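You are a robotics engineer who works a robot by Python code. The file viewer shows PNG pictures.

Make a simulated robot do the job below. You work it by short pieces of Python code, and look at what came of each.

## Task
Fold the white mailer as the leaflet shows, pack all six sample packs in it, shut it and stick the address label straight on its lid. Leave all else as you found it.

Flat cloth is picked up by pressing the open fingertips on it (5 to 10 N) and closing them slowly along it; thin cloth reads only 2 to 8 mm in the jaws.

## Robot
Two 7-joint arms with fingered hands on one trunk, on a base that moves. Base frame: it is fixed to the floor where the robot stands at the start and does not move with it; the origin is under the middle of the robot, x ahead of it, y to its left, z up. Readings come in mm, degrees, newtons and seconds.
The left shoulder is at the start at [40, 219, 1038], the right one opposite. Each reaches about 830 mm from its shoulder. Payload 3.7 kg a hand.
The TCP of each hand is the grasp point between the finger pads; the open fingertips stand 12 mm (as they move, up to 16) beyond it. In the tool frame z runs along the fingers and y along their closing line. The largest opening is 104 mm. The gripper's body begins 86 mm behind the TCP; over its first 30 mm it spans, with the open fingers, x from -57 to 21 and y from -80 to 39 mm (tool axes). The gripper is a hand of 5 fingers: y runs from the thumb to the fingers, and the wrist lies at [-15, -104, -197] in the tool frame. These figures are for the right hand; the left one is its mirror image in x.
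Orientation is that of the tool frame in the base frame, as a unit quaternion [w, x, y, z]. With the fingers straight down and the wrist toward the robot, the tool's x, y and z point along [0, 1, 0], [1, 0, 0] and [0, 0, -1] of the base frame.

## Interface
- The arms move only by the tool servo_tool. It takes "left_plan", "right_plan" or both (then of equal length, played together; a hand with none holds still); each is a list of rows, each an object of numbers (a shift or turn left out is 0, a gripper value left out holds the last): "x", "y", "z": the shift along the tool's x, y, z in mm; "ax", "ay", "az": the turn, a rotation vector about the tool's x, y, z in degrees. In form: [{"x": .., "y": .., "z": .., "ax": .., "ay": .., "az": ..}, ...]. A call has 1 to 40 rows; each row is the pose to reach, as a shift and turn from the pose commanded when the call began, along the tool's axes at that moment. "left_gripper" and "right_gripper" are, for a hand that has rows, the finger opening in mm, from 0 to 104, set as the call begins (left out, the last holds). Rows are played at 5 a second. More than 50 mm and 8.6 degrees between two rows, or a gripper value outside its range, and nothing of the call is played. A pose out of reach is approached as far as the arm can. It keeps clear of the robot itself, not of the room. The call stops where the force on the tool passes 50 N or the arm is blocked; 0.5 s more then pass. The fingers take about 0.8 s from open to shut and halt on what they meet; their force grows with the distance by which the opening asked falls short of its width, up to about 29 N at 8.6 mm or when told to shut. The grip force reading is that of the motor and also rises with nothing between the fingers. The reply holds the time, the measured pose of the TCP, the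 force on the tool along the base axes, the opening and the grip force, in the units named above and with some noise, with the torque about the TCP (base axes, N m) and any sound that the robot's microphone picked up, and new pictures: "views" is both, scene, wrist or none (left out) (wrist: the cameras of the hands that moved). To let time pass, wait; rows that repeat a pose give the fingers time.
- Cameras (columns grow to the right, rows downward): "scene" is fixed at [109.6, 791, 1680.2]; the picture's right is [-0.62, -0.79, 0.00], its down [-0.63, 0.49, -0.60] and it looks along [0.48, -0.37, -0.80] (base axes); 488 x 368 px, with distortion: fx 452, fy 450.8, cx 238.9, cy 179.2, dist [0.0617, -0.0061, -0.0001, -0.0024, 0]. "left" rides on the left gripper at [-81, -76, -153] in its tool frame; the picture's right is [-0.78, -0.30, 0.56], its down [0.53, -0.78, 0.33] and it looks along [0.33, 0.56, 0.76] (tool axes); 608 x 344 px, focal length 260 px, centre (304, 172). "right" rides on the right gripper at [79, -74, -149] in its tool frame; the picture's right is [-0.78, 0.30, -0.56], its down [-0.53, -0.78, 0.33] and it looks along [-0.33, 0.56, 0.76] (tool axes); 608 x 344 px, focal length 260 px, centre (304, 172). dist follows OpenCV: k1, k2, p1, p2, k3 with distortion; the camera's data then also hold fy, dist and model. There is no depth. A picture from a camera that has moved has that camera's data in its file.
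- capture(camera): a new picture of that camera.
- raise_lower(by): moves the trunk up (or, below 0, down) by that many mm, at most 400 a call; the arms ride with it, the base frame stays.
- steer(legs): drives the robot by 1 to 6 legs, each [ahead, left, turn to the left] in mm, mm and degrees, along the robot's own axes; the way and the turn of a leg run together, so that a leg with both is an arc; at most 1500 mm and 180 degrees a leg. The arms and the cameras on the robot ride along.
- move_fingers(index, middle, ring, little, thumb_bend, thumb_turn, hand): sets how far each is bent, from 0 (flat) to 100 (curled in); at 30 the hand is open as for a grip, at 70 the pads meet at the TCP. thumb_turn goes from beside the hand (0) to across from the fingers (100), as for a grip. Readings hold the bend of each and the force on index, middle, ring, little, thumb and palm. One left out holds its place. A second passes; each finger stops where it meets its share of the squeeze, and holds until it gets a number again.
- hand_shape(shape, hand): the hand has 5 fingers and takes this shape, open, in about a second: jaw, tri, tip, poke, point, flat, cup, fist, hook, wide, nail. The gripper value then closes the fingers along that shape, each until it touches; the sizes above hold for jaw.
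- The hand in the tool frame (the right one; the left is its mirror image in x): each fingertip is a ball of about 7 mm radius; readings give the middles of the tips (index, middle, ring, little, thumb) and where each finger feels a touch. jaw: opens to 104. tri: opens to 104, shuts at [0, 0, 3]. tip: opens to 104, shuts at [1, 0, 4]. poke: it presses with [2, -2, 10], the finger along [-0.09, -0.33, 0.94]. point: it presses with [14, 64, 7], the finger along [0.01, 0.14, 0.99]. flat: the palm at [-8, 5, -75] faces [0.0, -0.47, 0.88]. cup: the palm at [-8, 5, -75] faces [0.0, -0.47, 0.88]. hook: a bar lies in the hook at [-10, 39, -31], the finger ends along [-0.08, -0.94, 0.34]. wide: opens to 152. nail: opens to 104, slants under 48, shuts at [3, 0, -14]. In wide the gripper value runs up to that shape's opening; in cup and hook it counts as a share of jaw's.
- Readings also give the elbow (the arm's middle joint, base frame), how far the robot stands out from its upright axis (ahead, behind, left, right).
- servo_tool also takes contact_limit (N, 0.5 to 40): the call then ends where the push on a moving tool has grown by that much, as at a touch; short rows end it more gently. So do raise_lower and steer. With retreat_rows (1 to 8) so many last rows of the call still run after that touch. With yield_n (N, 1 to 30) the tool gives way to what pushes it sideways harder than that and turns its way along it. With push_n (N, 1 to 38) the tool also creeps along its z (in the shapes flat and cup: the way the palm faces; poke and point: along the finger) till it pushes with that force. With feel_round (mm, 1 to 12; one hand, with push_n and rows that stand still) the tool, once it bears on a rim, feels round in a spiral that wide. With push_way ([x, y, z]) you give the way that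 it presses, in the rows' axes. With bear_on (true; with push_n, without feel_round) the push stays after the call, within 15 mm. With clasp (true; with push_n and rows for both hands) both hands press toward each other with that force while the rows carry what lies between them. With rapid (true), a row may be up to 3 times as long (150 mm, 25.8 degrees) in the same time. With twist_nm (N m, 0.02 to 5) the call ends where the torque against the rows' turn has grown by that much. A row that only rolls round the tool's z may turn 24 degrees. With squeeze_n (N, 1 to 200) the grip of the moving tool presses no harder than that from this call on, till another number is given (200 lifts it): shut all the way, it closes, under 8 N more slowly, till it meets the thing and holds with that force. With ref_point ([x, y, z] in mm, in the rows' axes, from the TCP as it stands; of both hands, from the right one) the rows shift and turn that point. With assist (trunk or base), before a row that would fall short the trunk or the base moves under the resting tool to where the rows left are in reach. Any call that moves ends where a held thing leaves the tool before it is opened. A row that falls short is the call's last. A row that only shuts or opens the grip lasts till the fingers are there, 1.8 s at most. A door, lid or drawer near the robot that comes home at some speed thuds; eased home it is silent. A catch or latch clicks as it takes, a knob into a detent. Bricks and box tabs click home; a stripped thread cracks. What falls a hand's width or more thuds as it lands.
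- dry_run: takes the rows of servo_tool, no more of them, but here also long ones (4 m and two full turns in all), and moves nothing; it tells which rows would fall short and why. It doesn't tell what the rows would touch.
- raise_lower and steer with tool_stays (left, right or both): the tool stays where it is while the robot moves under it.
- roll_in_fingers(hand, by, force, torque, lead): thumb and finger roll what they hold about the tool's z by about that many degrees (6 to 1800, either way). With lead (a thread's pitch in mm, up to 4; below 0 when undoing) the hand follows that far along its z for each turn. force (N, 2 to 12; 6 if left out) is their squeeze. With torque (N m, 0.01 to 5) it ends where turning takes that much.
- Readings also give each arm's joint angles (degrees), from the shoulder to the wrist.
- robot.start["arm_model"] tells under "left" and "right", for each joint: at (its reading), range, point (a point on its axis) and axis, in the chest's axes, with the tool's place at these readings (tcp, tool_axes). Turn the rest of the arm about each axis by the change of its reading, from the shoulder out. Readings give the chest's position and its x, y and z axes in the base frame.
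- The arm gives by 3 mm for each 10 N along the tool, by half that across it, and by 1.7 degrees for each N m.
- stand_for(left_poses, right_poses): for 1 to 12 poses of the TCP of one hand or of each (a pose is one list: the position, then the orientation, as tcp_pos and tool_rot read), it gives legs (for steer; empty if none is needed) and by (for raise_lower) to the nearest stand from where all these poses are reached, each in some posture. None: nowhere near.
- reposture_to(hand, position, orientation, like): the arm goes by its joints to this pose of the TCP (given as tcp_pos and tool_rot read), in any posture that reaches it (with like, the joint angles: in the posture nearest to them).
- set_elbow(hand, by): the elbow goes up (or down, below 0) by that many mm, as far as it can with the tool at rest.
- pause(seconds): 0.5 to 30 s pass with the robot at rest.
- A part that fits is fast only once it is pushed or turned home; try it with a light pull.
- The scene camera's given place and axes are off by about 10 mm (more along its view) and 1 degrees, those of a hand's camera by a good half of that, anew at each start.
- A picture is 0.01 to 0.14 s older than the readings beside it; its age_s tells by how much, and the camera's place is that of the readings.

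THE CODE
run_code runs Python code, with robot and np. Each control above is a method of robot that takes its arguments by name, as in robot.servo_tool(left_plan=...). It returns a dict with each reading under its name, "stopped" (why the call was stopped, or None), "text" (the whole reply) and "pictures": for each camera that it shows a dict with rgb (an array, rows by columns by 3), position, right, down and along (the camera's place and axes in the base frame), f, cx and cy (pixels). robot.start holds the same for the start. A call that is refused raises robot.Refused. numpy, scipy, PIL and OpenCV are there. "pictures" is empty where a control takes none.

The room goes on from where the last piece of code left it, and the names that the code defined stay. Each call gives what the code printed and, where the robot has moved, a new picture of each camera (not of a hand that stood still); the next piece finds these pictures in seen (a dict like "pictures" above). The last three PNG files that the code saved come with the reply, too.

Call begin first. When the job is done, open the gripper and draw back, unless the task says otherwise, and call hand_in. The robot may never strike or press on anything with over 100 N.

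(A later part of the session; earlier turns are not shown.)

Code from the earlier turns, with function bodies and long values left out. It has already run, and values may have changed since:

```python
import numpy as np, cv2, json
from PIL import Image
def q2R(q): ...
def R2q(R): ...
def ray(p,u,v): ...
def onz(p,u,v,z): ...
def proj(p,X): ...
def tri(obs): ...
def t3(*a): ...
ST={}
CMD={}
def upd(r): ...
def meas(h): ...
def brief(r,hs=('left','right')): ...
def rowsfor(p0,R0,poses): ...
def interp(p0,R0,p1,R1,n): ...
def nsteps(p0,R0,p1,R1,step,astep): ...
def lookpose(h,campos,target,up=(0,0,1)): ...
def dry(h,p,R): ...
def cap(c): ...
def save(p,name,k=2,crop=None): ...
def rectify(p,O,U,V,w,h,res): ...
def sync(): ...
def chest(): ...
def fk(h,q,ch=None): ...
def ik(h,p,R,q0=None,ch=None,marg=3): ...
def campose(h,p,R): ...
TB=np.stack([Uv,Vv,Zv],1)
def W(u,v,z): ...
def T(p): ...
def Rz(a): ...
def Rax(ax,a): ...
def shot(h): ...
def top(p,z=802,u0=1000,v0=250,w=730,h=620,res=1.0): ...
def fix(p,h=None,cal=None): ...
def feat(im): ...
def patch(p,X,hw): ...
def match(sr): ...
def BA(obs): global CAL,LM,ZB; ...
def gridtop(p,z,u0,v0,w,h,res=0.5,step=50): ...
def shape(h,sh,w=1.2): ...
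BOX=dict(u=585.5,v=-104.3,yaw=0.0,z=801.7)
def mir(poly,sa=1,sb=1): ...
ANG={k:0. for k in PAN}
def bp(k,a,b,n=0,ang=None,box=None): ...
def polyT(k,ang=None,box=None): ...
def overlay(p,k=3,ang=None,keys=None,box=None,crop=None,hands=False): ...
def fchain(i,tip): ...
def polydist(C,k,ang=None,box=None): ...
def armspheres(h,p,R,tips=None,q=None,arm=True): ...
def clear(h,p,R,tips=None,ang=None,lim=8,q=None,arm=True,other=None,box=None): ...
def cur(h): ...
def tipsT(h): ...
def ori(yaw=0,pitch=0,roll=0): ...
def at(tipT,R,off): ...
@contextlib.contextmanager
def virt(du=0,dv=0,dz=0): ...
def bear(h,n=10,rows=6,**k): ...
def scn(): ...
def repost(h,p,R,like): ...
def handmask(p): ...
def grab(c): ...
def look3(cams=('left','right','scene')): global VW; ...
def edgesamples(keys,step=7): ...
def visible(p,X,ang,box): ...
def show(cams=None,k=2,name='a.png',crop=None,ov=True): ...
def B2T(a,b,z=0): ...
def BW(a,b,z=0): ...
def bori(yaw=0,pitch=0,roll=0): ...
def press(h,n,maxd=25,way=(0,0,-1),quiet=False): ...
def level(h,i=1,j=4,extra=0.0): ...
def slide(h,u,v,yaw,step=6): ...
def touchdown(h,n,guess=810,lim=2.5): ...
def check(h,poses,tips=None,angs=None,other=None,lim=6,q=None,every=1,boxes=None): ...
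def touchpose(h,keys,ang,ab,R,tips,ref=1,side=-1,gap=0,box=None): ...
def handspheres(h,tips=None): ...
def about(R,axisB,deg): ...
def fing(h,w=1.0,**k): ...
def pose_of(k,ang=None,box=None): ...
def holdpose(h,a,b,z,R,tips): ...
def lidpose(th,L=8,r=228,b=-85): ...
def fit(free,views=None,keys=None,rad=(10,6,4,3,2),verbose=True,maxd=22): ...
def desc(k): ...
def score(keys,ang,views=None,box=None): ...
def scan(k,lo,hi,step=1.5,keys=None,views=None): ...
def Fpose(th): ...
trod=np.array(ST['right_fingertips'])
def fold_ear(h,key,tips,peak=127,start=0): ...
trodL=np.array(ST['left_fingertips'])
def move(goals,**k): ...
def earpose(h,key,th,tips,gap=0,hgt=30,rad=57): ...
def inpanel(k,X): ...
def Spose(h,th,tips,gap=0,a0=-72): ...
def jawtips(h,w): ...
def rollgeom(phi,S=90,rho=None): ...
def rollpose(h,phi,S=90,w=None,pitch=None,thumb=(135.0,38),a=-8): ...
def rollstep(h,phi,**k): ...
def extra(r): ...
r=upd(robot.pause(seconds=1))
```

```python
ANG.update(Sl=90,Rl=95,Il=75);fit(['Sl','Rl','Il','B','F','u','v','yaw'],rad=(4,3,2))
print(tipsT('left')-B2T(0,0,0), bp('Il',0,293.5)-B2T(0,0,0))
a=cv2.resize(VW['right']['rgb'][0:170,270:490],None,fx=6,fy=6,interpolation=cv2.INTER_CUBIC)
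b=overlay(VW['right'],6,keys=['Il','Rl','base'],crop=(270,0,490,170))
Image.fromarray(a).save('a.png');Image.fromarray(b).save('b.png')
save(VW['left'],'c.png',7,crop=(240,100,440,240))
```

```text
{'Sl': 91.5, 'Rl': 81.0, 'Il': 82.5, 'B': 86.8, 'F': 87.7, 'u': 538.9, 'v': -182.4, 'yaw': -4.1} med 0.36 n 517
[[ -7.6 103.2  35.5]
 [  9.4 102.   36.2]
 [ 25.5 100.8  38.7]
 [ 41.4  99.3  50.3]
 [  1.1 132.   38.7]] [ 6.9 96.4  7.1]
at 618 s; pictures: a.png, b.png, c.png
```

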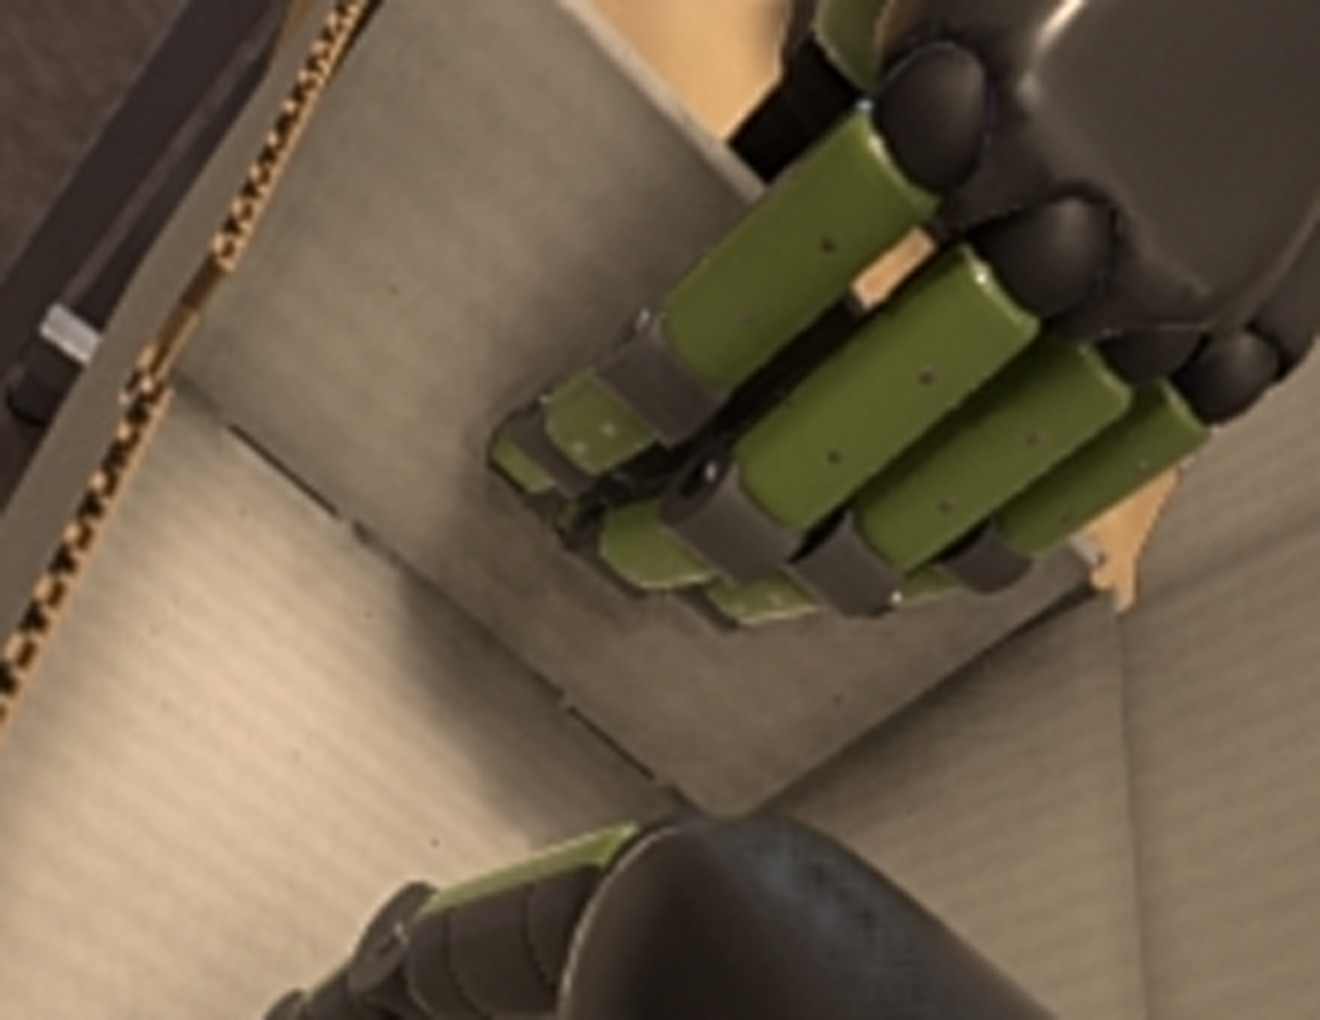

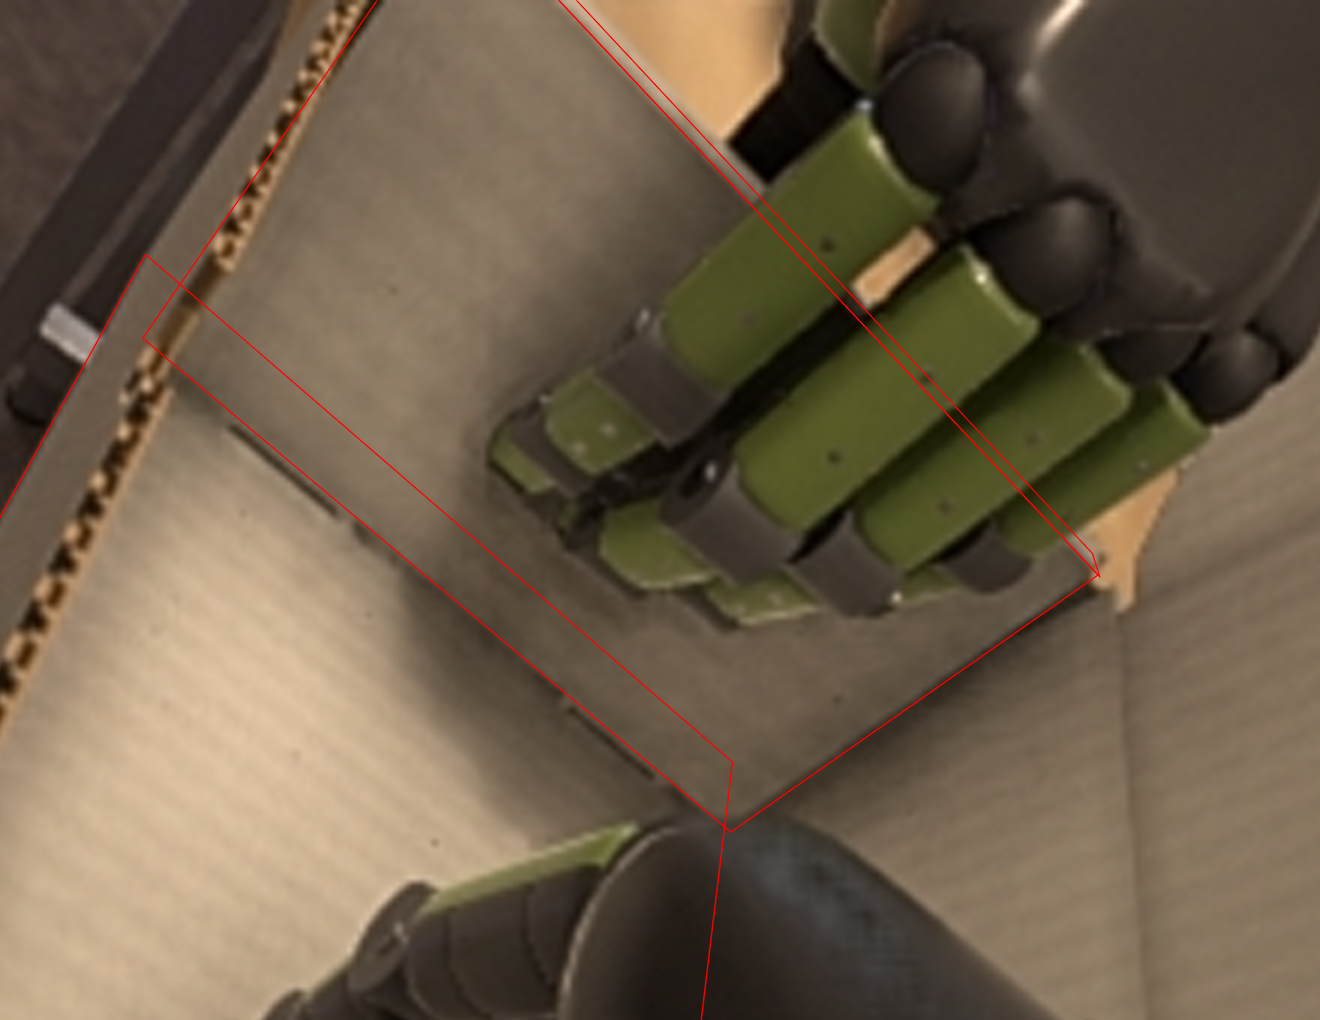

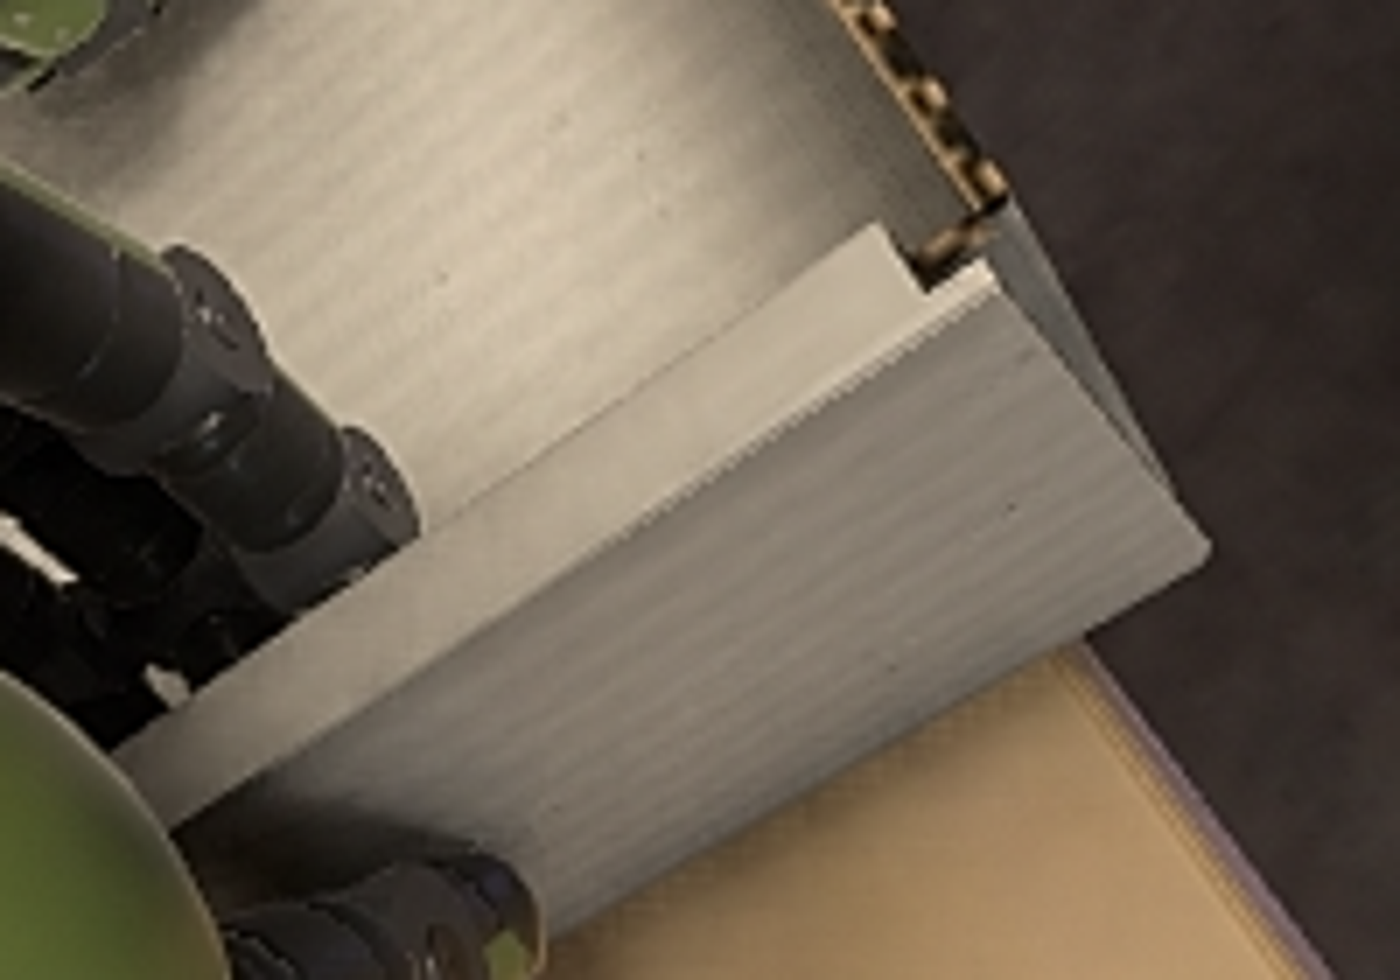

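```python
def pivot(h,pivT,axisB,deg,**k):
    Rr=TB@Rz(BOX['yaw'])@Rax(axisB,deg)@Rz(-BOX['yaw'])@TB.T;c=TB@np.array(pivT);p,R=CMD[h]
    g=(c+Rr@(p-c),Rr@R);r=move({h:g},quiet=True,**k)
    print(deg,r[h+'_width'],T(r[h+'_ft_force']),r[h+'_finger forces'],r.get('stopped'),extra(r));return r
for i in range(3):
    r=pivot('left',tipsT('left')[4],[-1,0,0],3.5,astep=1.2,hold=3,left_gripper=6)
    if r['left_width']<12: break
print(tipsT('left')-B2T(0,0,0));brief(r,['right'])
look3();save(VW['right'],'a.png',6,crop=(270,0,490,170))
```

```text
3.5 16.5 [-0.1 -4.6  1.8] [14.0, 6.1, 3.7, 0.0, 20.1, 0.1] None []
3.5 10.0 [-0.3 -0.   0.9] [5.7, 3.2, 0.6, 0.6, 10.1, 0.0] None []
[[ -7.  112.8  36.2]
 [ 10.  111.7  38.6]
 [ 25.5 108.7  41.4]
 [ 40.8 108.7  52.3]
 [ -0.1 131.1  38.8]]
right: p=[572.2, -91.0, 814.5] F=[0.5, -1.6, 18.9] w=49.9 ff=[3.3, 1.0, 0.0, 0.1, 14.4, 0.0]
  >left joints allow a turn about the tool's z of: [140.0, -190.0]
at 622 s; pictures: scene, left, a.png
```

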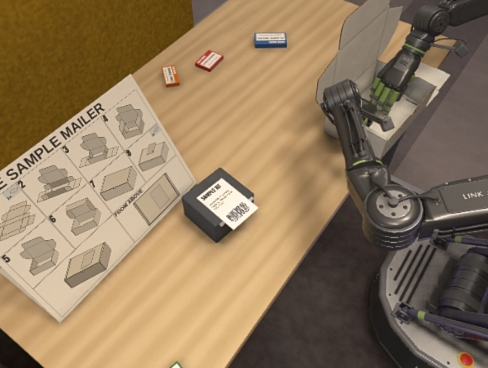

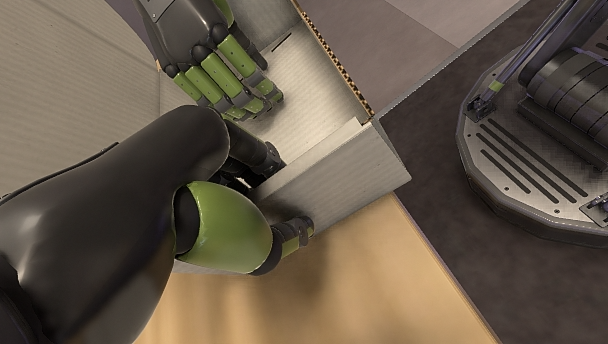

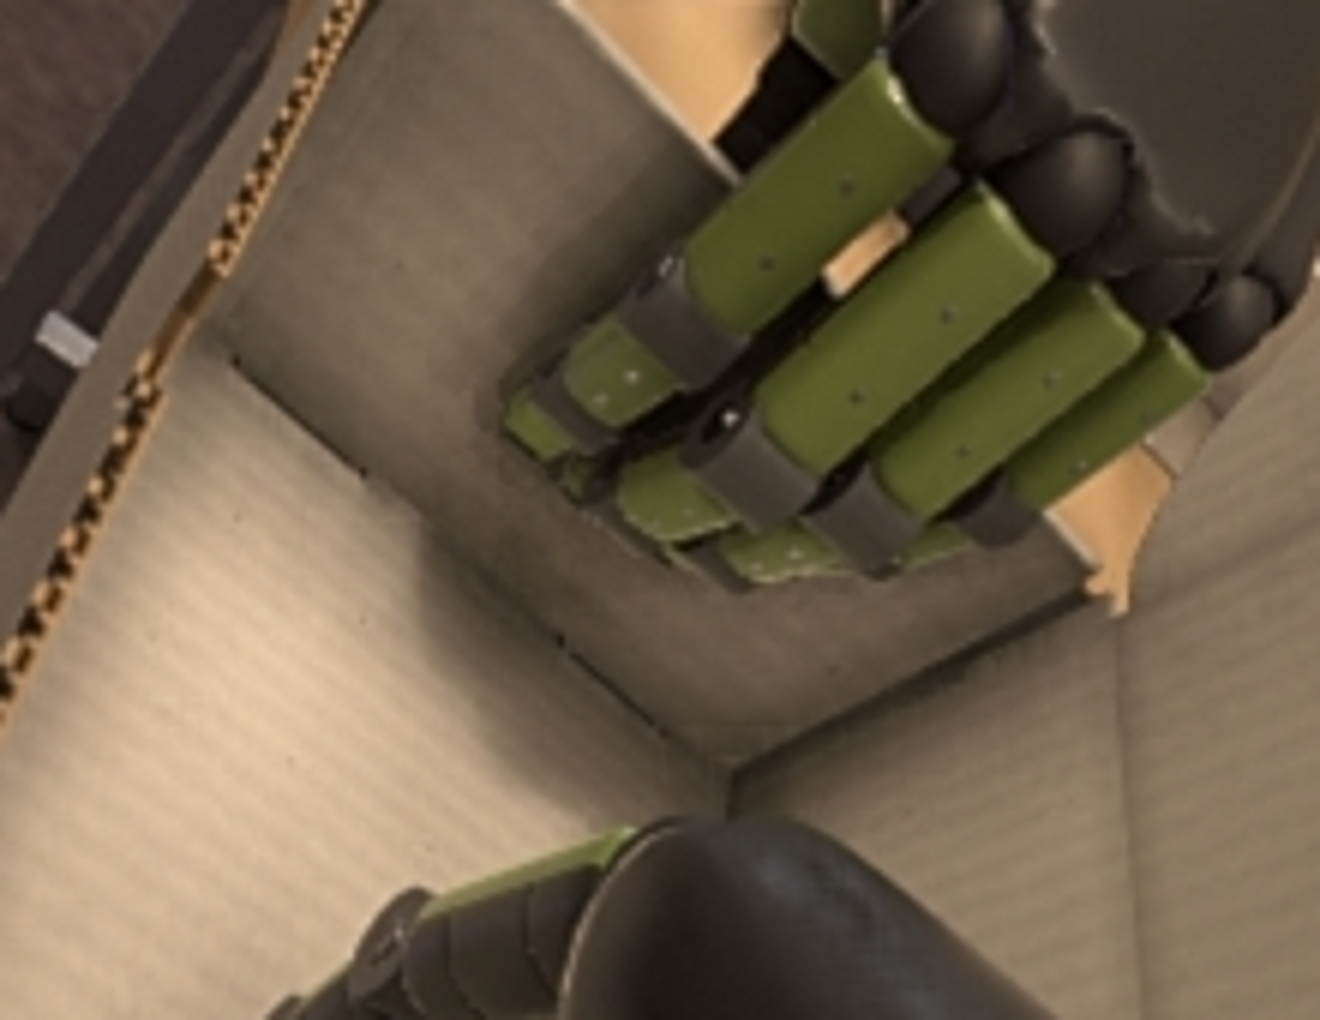

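```python
print([k for k in r if not k.startswith(('left','right'))])
for i in range(3):
    r=pivot('left',tipsT('left')[4],[-1,0,0],-3.5,astep=1.2,hold=3,left_gripper=2)
print(r['text'][-600:])
print(tipsT('left')-B2T(0,0,0))
look3();save(VW['right'],'a.png',6,crop=(270,0,490,170))
```

```text
['stopped', 'text', 'time_s', 'trunk travel left (down, up)', 'robot x, y, heading', 'stands out', 'chest position', 'chest axes', 'pictures']
-3.5 6.4 [-2.2 -2.4  2.3] [14.8, 7.9, 1.9, 1.8, 24.0, 0.0] None []
-3.5 6.4 [-0.3 -1.6  2.6] [13.8, 9.5, 1.8, 0.5, 23.5, 0.0] None []
-3.5 6.4 [-0.  -2.3  4.4] [14.7, 10.0, 1.2, 0.9, 24.9, 0.0] None []
30.0, 3.9], [-10.3, 32.7, 4.1], [-27.4, 33.3, 0.1], [-41.6, 33.4, -12.3], [-0.1, -33.2, 2.2]]
right_touch: [[10.1, 30.4, 11.6], [-7.7, 31.5, 12.3], -, -, [3.9, -36.2, 11.1]]
right_joint angles: [74.4, 44.4, -86.4, 103.3, 95.6, -51.9, -31.5]
right_elbow: [513.5, -469.8, 1040.7]
left joints allow a turn about the tool's z of: [140.0, -190.0]
trunk travel left (down, up): [-339.0, 133.0]
robot x, y, heading: [131.7, -141.8, 16.4]
stands out: [527.0, 380.0, 476.0, 494.0]
chest position: [130.8, -139.8, 1102.5]
chest axes: [[0.9582, 0.286, -0.0002], [-0.286, 0.9582, 0.0003], [0.0003, -0.0002, 1.0]]
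[[ -6.2 113.5  35.6]
 [ 11.  111.9  37.4]
 [ 26.6 108.2  40.7]
 [ 42.8 109.3  51.8]
 [  1.8 129.7  39.8]]
at 627 s; pictures: scene, left, a.png
```

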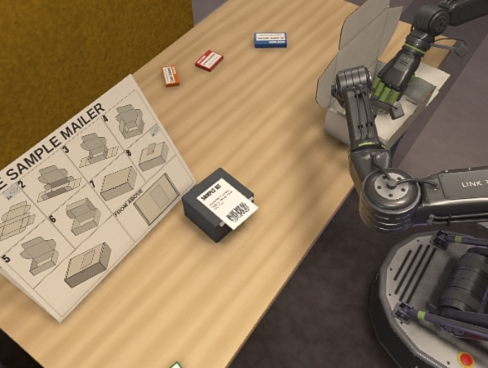

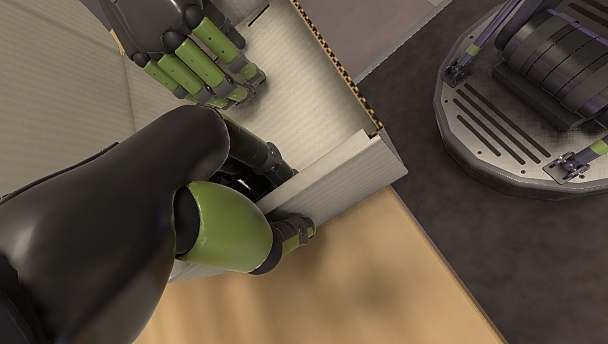

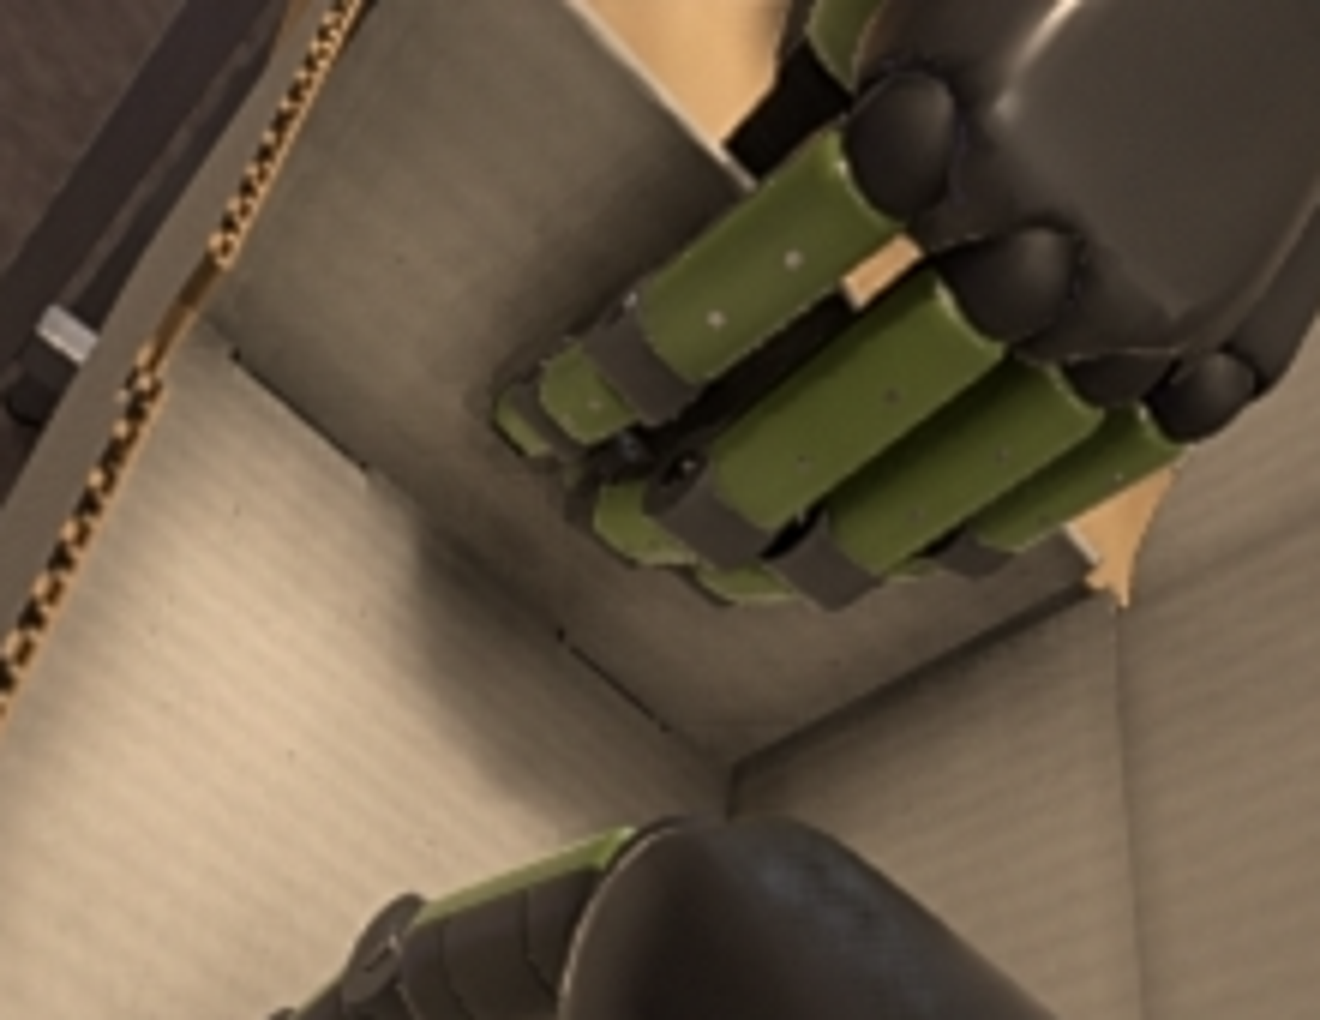

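```python
r=pivot('left',tipsT('left')[4],[-1,0,0],3.5,astep=1.2,hold=1,left_gripper=12)
r=move({'left':(None,None)},left_gripper=25,hold=4);print(extra(r))
r=move({'left':(None,None)},left_gripper=45,hold=4);print(extra(r))
p,R=CMD['left'];r=move({'left':[(p+[0,0,75],R),(BW(-30,170,170),bori(-60,0))]},step=12,quiet=True);print(extra(r))
look3();ANG.update(Sl=90,Rl=90,Il=90);fit(['Sl','Il','B','F','u','v','yaw'],rad=(4,3,2))
save(VW['right'],'b.png',6,crop=(270,0,490,170));show(['left'],k=3,ov=False)
```

```text
!! heard: click, click
3.5 12.0 [-0.7 -1.8  0.9] [0.5, 0.3, 0.6, 0.0, 0.0, 0.0] None ['heard: click, click']
left: p=[533.8, 92.6, 840.5] F=[0.3, -0.3, 1.3] w=25.3 ff=[0.0, 0.0, 0.0, 0.1, 0.0, 0.0]
  >left joints allow a turn about the tool's z of: [140.0, -190.0]
  >heard: click, click
['heard: click, click']
left: p=[533.8, 92.4, 840.6] F=[-0.3, -0.3, -0.5] w=44.1 ff=[0.1, 0.0, 0.0, 0.1, 0.0, 0.0]
  >left joints allow a turn about the tool's z of: [140.0, -190.0]
[]
[]
{'Sl': 91.8, 'Il': 87.9, 'B': 87.7, 'F': 87.6, 'u': 539.8, 'v': -181.6, 'yaw': -4.1} med 0.48 n 785
at 635 s; pictures: scene, left, b.png, a.png
```

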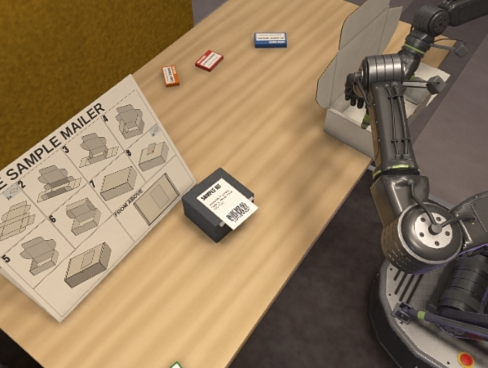

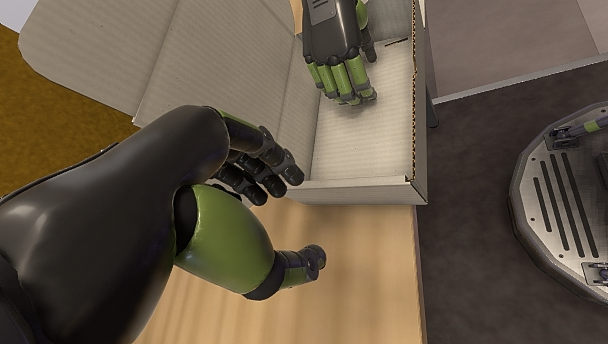

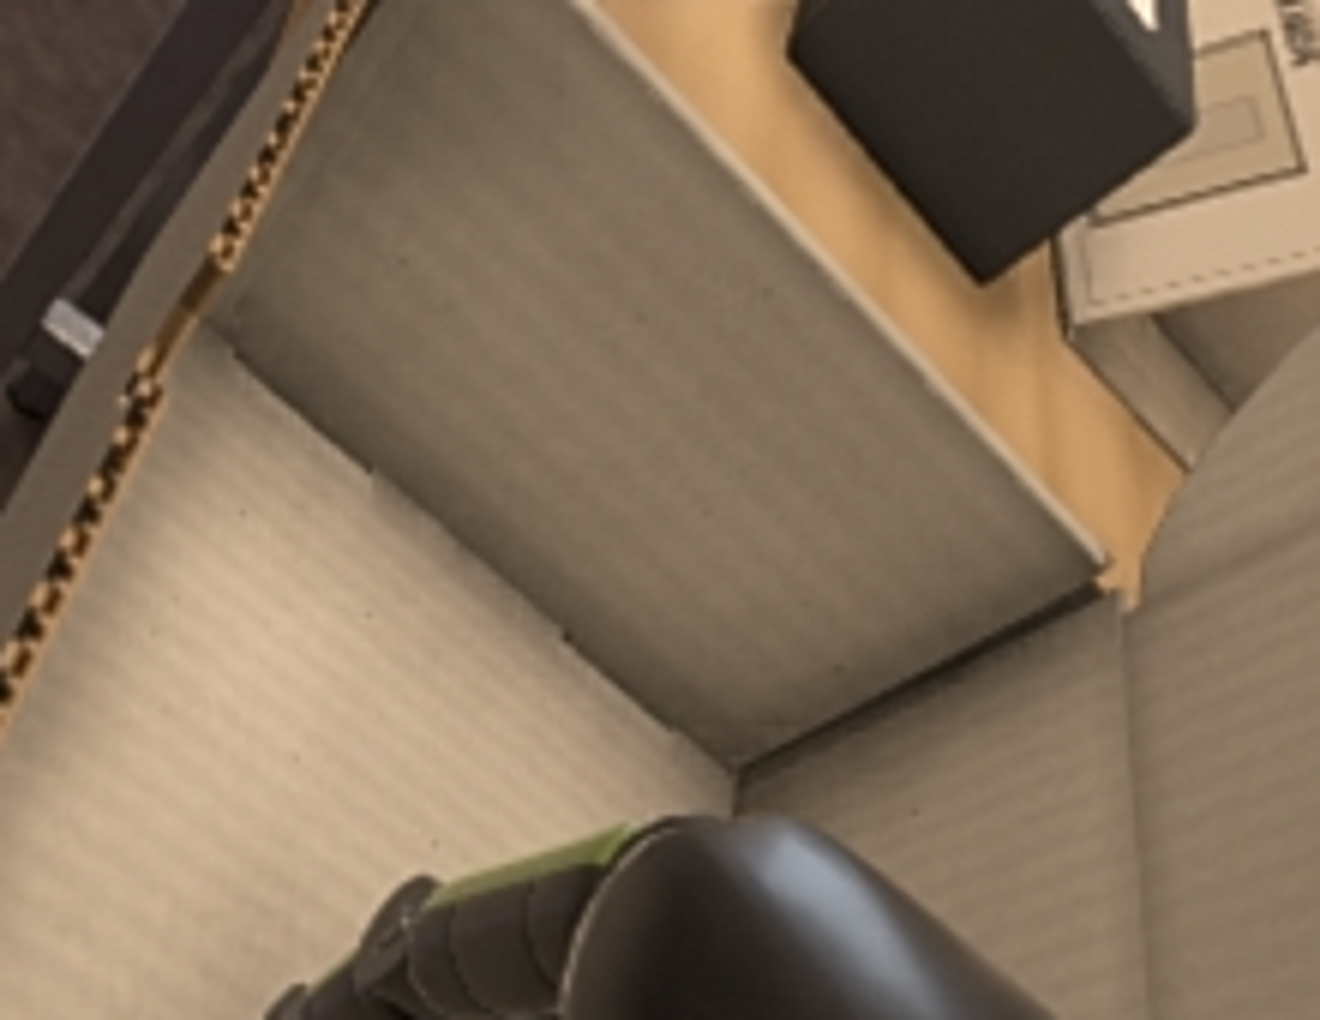

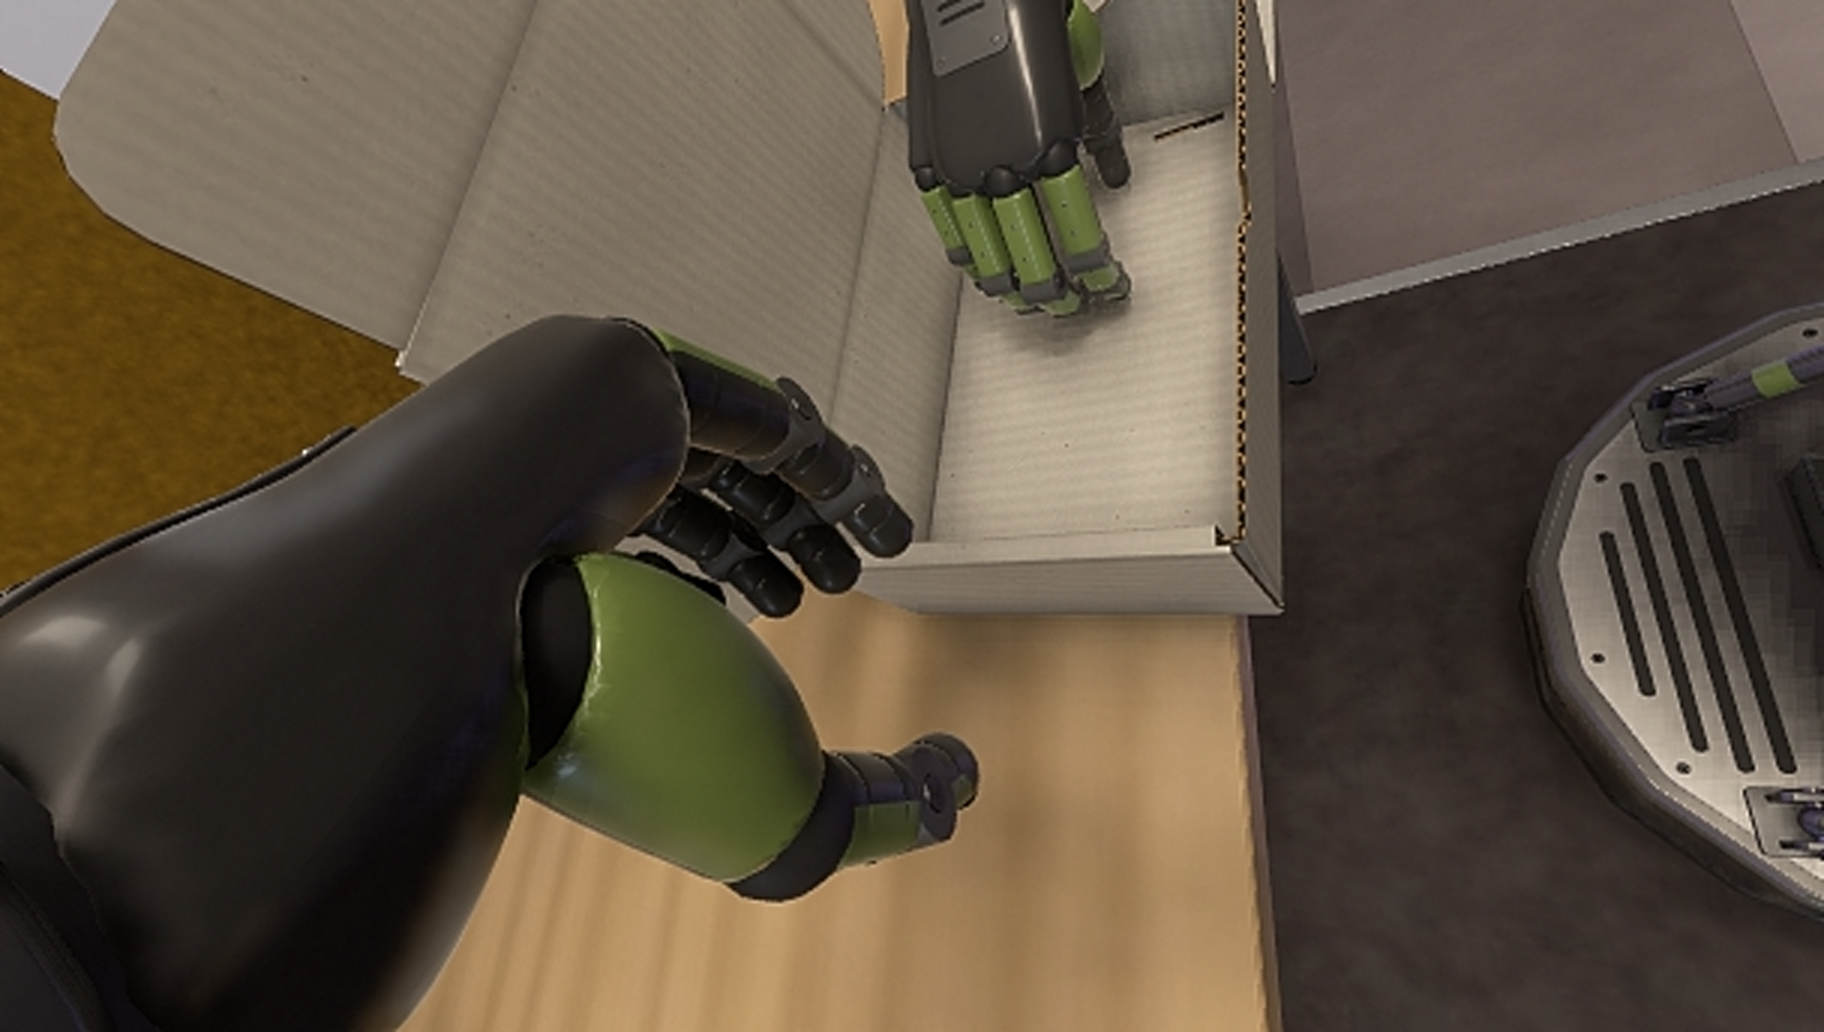

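```python
print(BOX, ANG)
VW=look3()
show(['scene','left','right'])
```

```text
{'u': 539.8335835329549, 'v': -181.5881290091955, 'yaw': -4.071240606632959, 'z': 801.7, 'saw': 0, 'tiltF': 0, 'tilt': 0.0} {'base': 0.0, 'F': 87.57467091713441, 'B': 87.70847974430772, 'L': -1, 'T': 0.0, 'EFl': 90.0743388066355, 'EBl': 90.9180720446159, 'Dl': -0.8501486634909402, 'Sl': 91.80228074820724, 'Rl': 90, 'Il': 87.86489534588581, 'EFr': 82.21723193629953, 'EBr': 90.88905581573134, 'Dr': 4.443810514192845, 'Sr': 0, 'Rr': 0.0, 'Ir': 0.0}
at 635 s; pictures: none, as the robot has not moved
```

```python
show(['scene','left','right'],ov=True)
for h in('left','right'): print(h,T(ST[h+'_tcp_pos']),ST[h+'_joint angles'],ST[h+'_width'],T(ST[h+'_ft_force']))
print(T(ST['chest position']))
```

```text
left [521.5  -9.6 972.7] [86.3, 58.4, -73.0, 112.8, 100.1, -66.7, -10.7] 44.1 [-0.3 -0.   0.3]
right [ 525.  -247.1  814.7] [73.9, 44.2, -86.2, 103.1, 95.3, -51.8, -31.5] 51.0 [ 0.6 -0.2 17.1]
[  86.6 -170.5 1104.3]
at 635 s; pictures: none, as the robot has not moved
```

View /workdir/runs/start0/a.png

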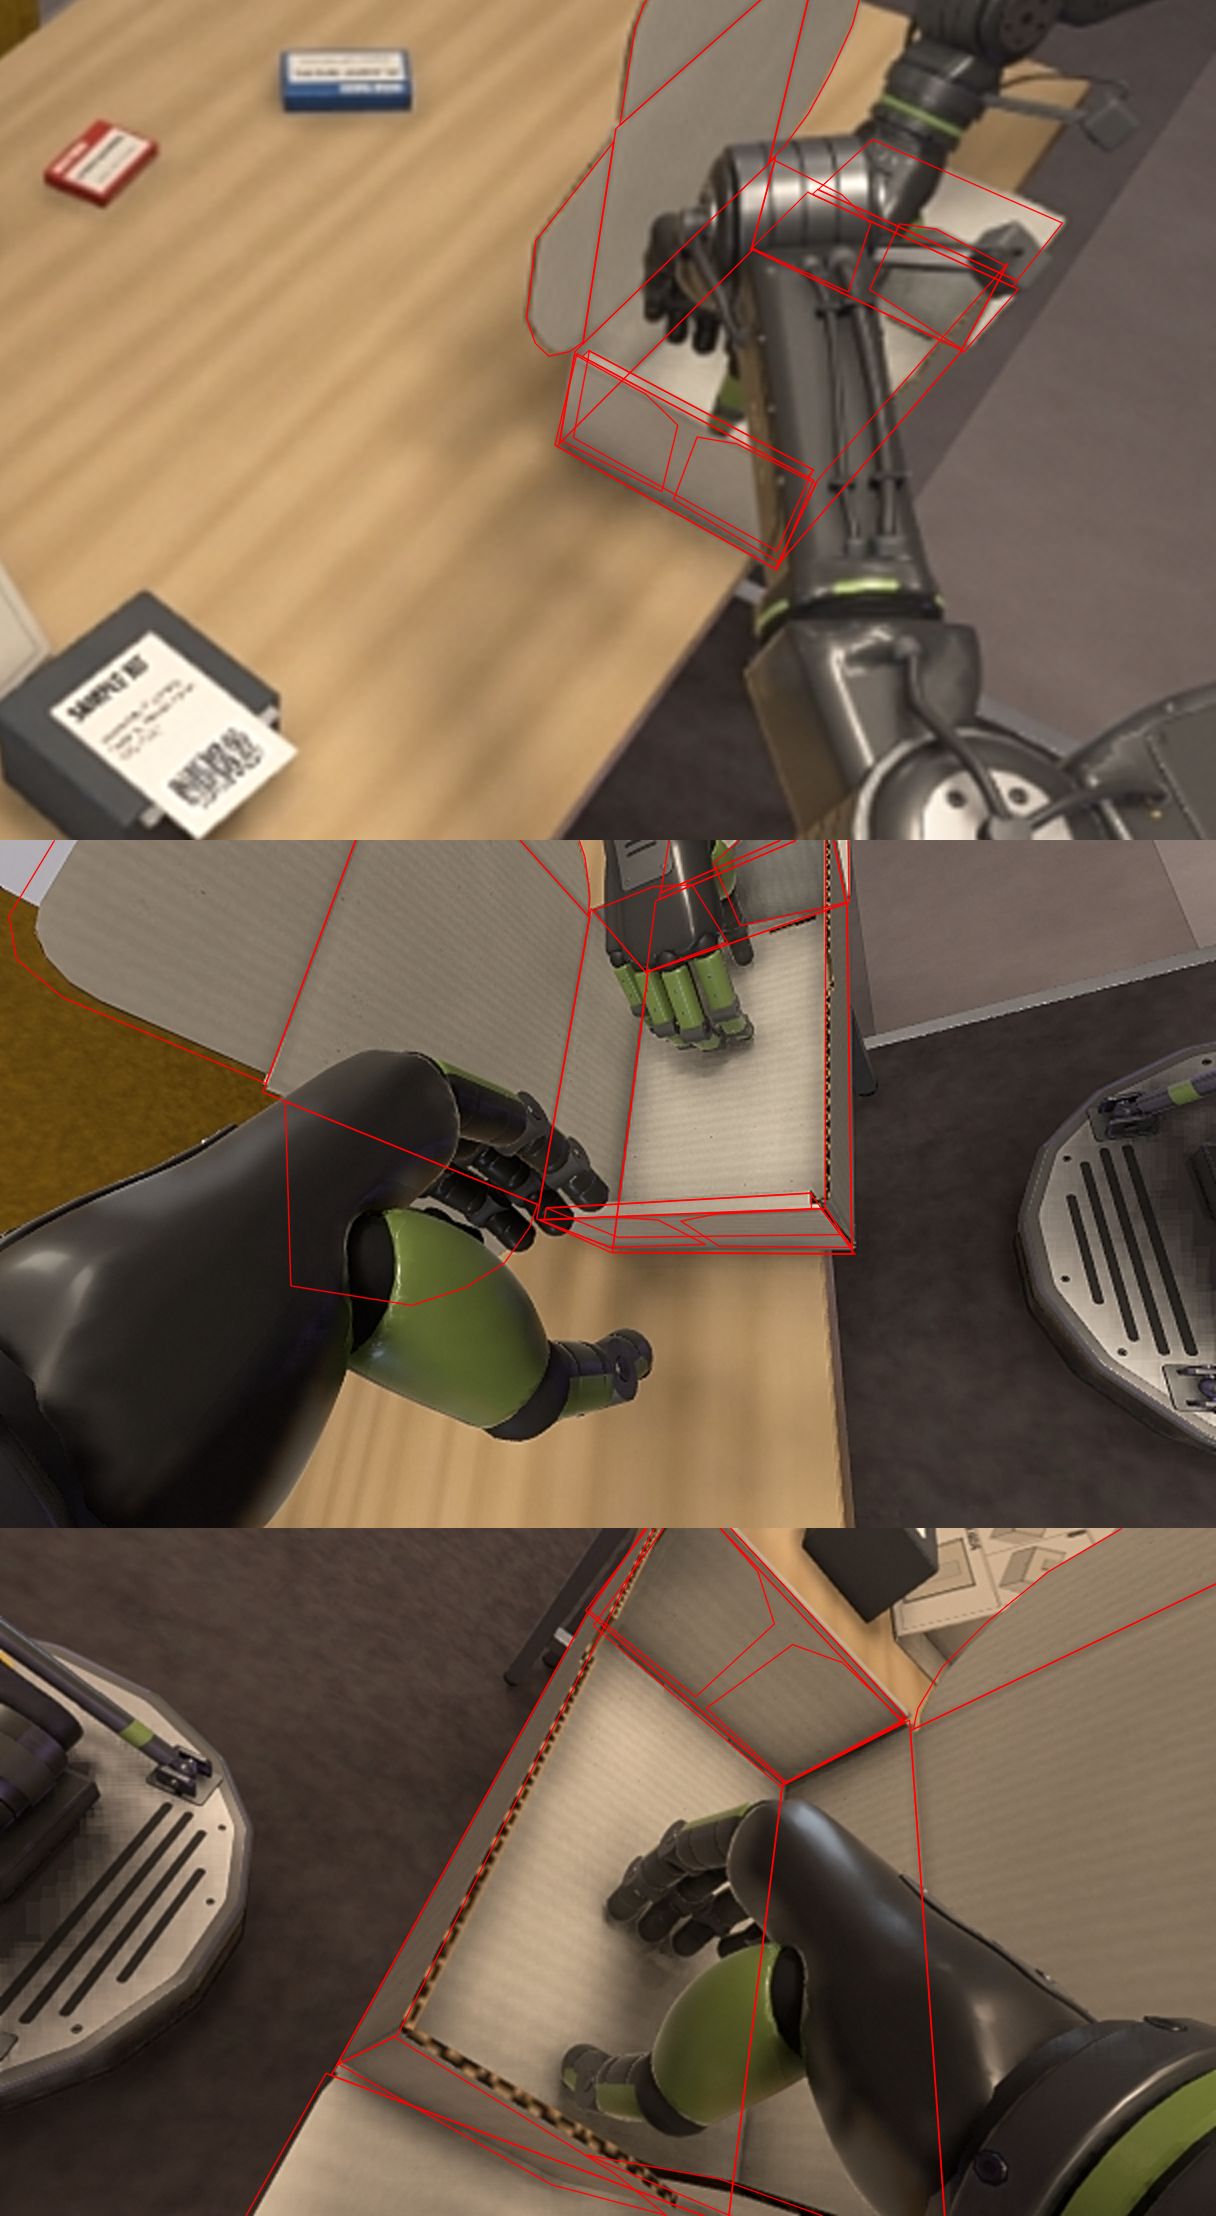

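```python
p,R=CMD['right']
r=move({'right':(p+[0,0,12],R)},step=4,quiet=True)
p,R=CMD['right']
r=move({'right':[(p+[0,0,60]+W(-8,0,0),R),(p+[0,0,140]+W(-20,-20,0),R)]},step=20)
g=(BW(-90,-230,170),bori(45,6))
check('right',[g],other=cur('left'))
with virt(-97,80,0):
    print('virt')
    tl=jawtips('left',50)
    check('left',[holdpose('left',-8,25,130,bori(-88),tl),holdpose('left',-8,25,9,bori(-88),tl)],tl)
    ps=[Spose('right',th,trod,gap=8 if th==0 else 0) for th in (0,15,30,45,60,75,90)]
    oth=armspheres('left',*holdpose('left',-8,25,9,bori(-88),tl),tl)
    check('right',[x[0] for x in ps],trod,[x[1] for x in ps],other=oth)
print(trod,trodL)
```

```text
right: p=[559.9, -117.6, 958.8] F=[0.3, -0.1, 0.1] w=49.3 ff=[0.0, 0.1, 0.1, 0.0, 0.1, 0.0]
  >right joints allow a turn about the tool's z of: [210.0, -160.0]
r 0 [ 433.7 -404.6  971.7] [ 90  90 -77 140  92 -56  11]  {}
virt
l 0 [ 528.1 -155.9  935.2] [ 86   8 -76  60 105 -72 -44]  {}
l 1 [ 528.1 -155.9  814.2] [ 74   7 -79  57 101 -63 -52]  {'base': (0.7, 'index3'), 'table': (3.2, 'index3')}
r 0 [ 363.9 -389.   737.3] [ 48  82 -89 129   9 -42  78]  {}
r 1 [ 366.8 -401.5  763.9] [ 51  87 -87 129  21 -34  64]  {'Sr': (0.0, 'index2'), 'Rr': (5.8, 'index2')}
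r 2 [ 371.5 -408.3  783.9] [ 53  90 -85 127  38 -28  44]  {'Sr': (0.0, 'index2'), 'Rr': (3.3, 'index2')}
r 3 [ 378.9 -409.3  802.9] [ 55  91 -82 124  62 -26  18]  {'Sr': (0.0, 'index2'), 'Rr': (2.0, 'index2'), 'Ir': (5.5, 'index2')}
r 4 [ 392.  -402.1  817.1] [ 58  89 -79 122  75 -29   3]  {'Sr': (-0.0, 'index2'), 'Rr': (1.5, 'index2'), 'Ir': (3.9, 'index2')}
r 5 [ 404.2 -392.9  825.2] [ 60  86 -78 120  82 -32  -4]  {'Sr': (-0.0, 'index3'), 'Rr': (5.9, 'index2')}
r 6 [ 409.7 -381.4  829.4] [ 61  84 -77 118  86 -34  -9]  {'EFr': (-0.6, 'index3'), 'Sr': (-0.0, 'index3')}
[[ 11.8  96.3 -24.4]
 [ -9.8  -6.7 -57.4]
 [-24.6  -9.7 -63.1]
 [-37.3 -10.3 -66.6]
 [ 18.2  30.8 -27.3]] [[-11.9  97.6 -26.9]
 [  8.9  -6.9 -58.4]
 [ 25.3  -9.7 -62.6]
 [ 36.8  -8.8 -66.7]
 [-18.1  31.6 -26.8]]
at 639 s; pictures: scene, right
```

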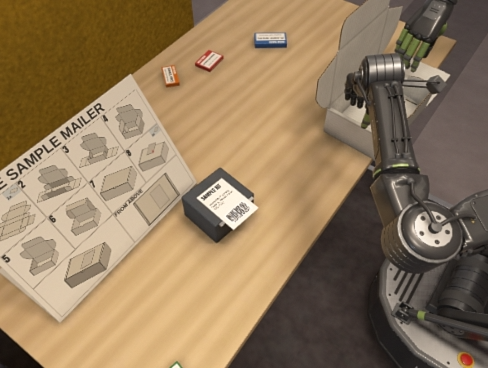

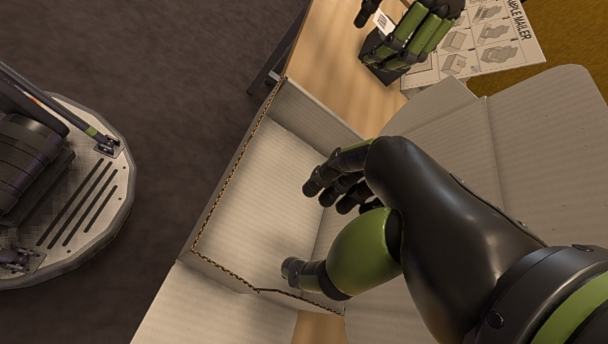

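```python
r=upd(robot.steer(legs=[[-97,80,0]]));sync();print(r.get('stopped'),T(ST['chest position']))
g=(BW(-160,-200,130),bori(35,6))
check('right',[g],other=cur('left'))
r=move({'right':g})
shape('right','point',1.0);fing('right',1.5,index=0)
print(ST['right_fingertips'])
tl=jawtips('left',50)
g=holdpose('left',-8,25,130,bori(-88),tl)
check('left',[g],tl,other=cur('right'))
r=move({'left':g},left_gripper=50)
look3();fit(['u','v','yaw']);fit(['EFr','EBr','Sr']);show()
```

```text
None [  -8.6  -90.5 1107.5]
r 0 [ 366.  -369.7  931.7] [ 84  93 -82 135  81 -49  15]  {}
right: p=[453.4, -251.4, 932.4] F=[-0.2, 0.5, 0.5] w=49.4 ff=[0.0, 0.0, 0.0, 0.0, 0.0, 0.0]
  >right joints allow a turn about the tool's z of: [30.0, -200.0]
[0.0, 100.0, 100.0, 100.0, 98.0, 87.0] [18.1, 31.0, -27.1] [0.1, 0.0, 0.0, 0.1, 0.0, 0.1]
[[11.6, 96.7, -25.6], [-9.7, -7.0, -58.3], [-25.1, -9.6, -62.8], [-36.7, -10.5, -67.1], [18.1, 31.0, -27.1]]
l 0 [ 528.1 -155.9  935.2] [ 86   9 -76  60 105 -72 -44]  {}
left: p=[547.8, -3.3, 935.0] F=[0.1, 0.3, 0.7] w=49.1 ff=[0.1, 0.0, 0.0, 0.0, 0.0, 0.1]
  >left joints allow a turn about the tool's z of: [30.0, -160.0]
{'u': 539.1, 'v': -183.2, 'yaw': -4.2} med 0.5 n 1033
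{'EFr': 83.6, 'EBr': 88.6, 'Sr': 0.8} med 0.5 n 1054
at 651 s; pictures: scene, right, left
```

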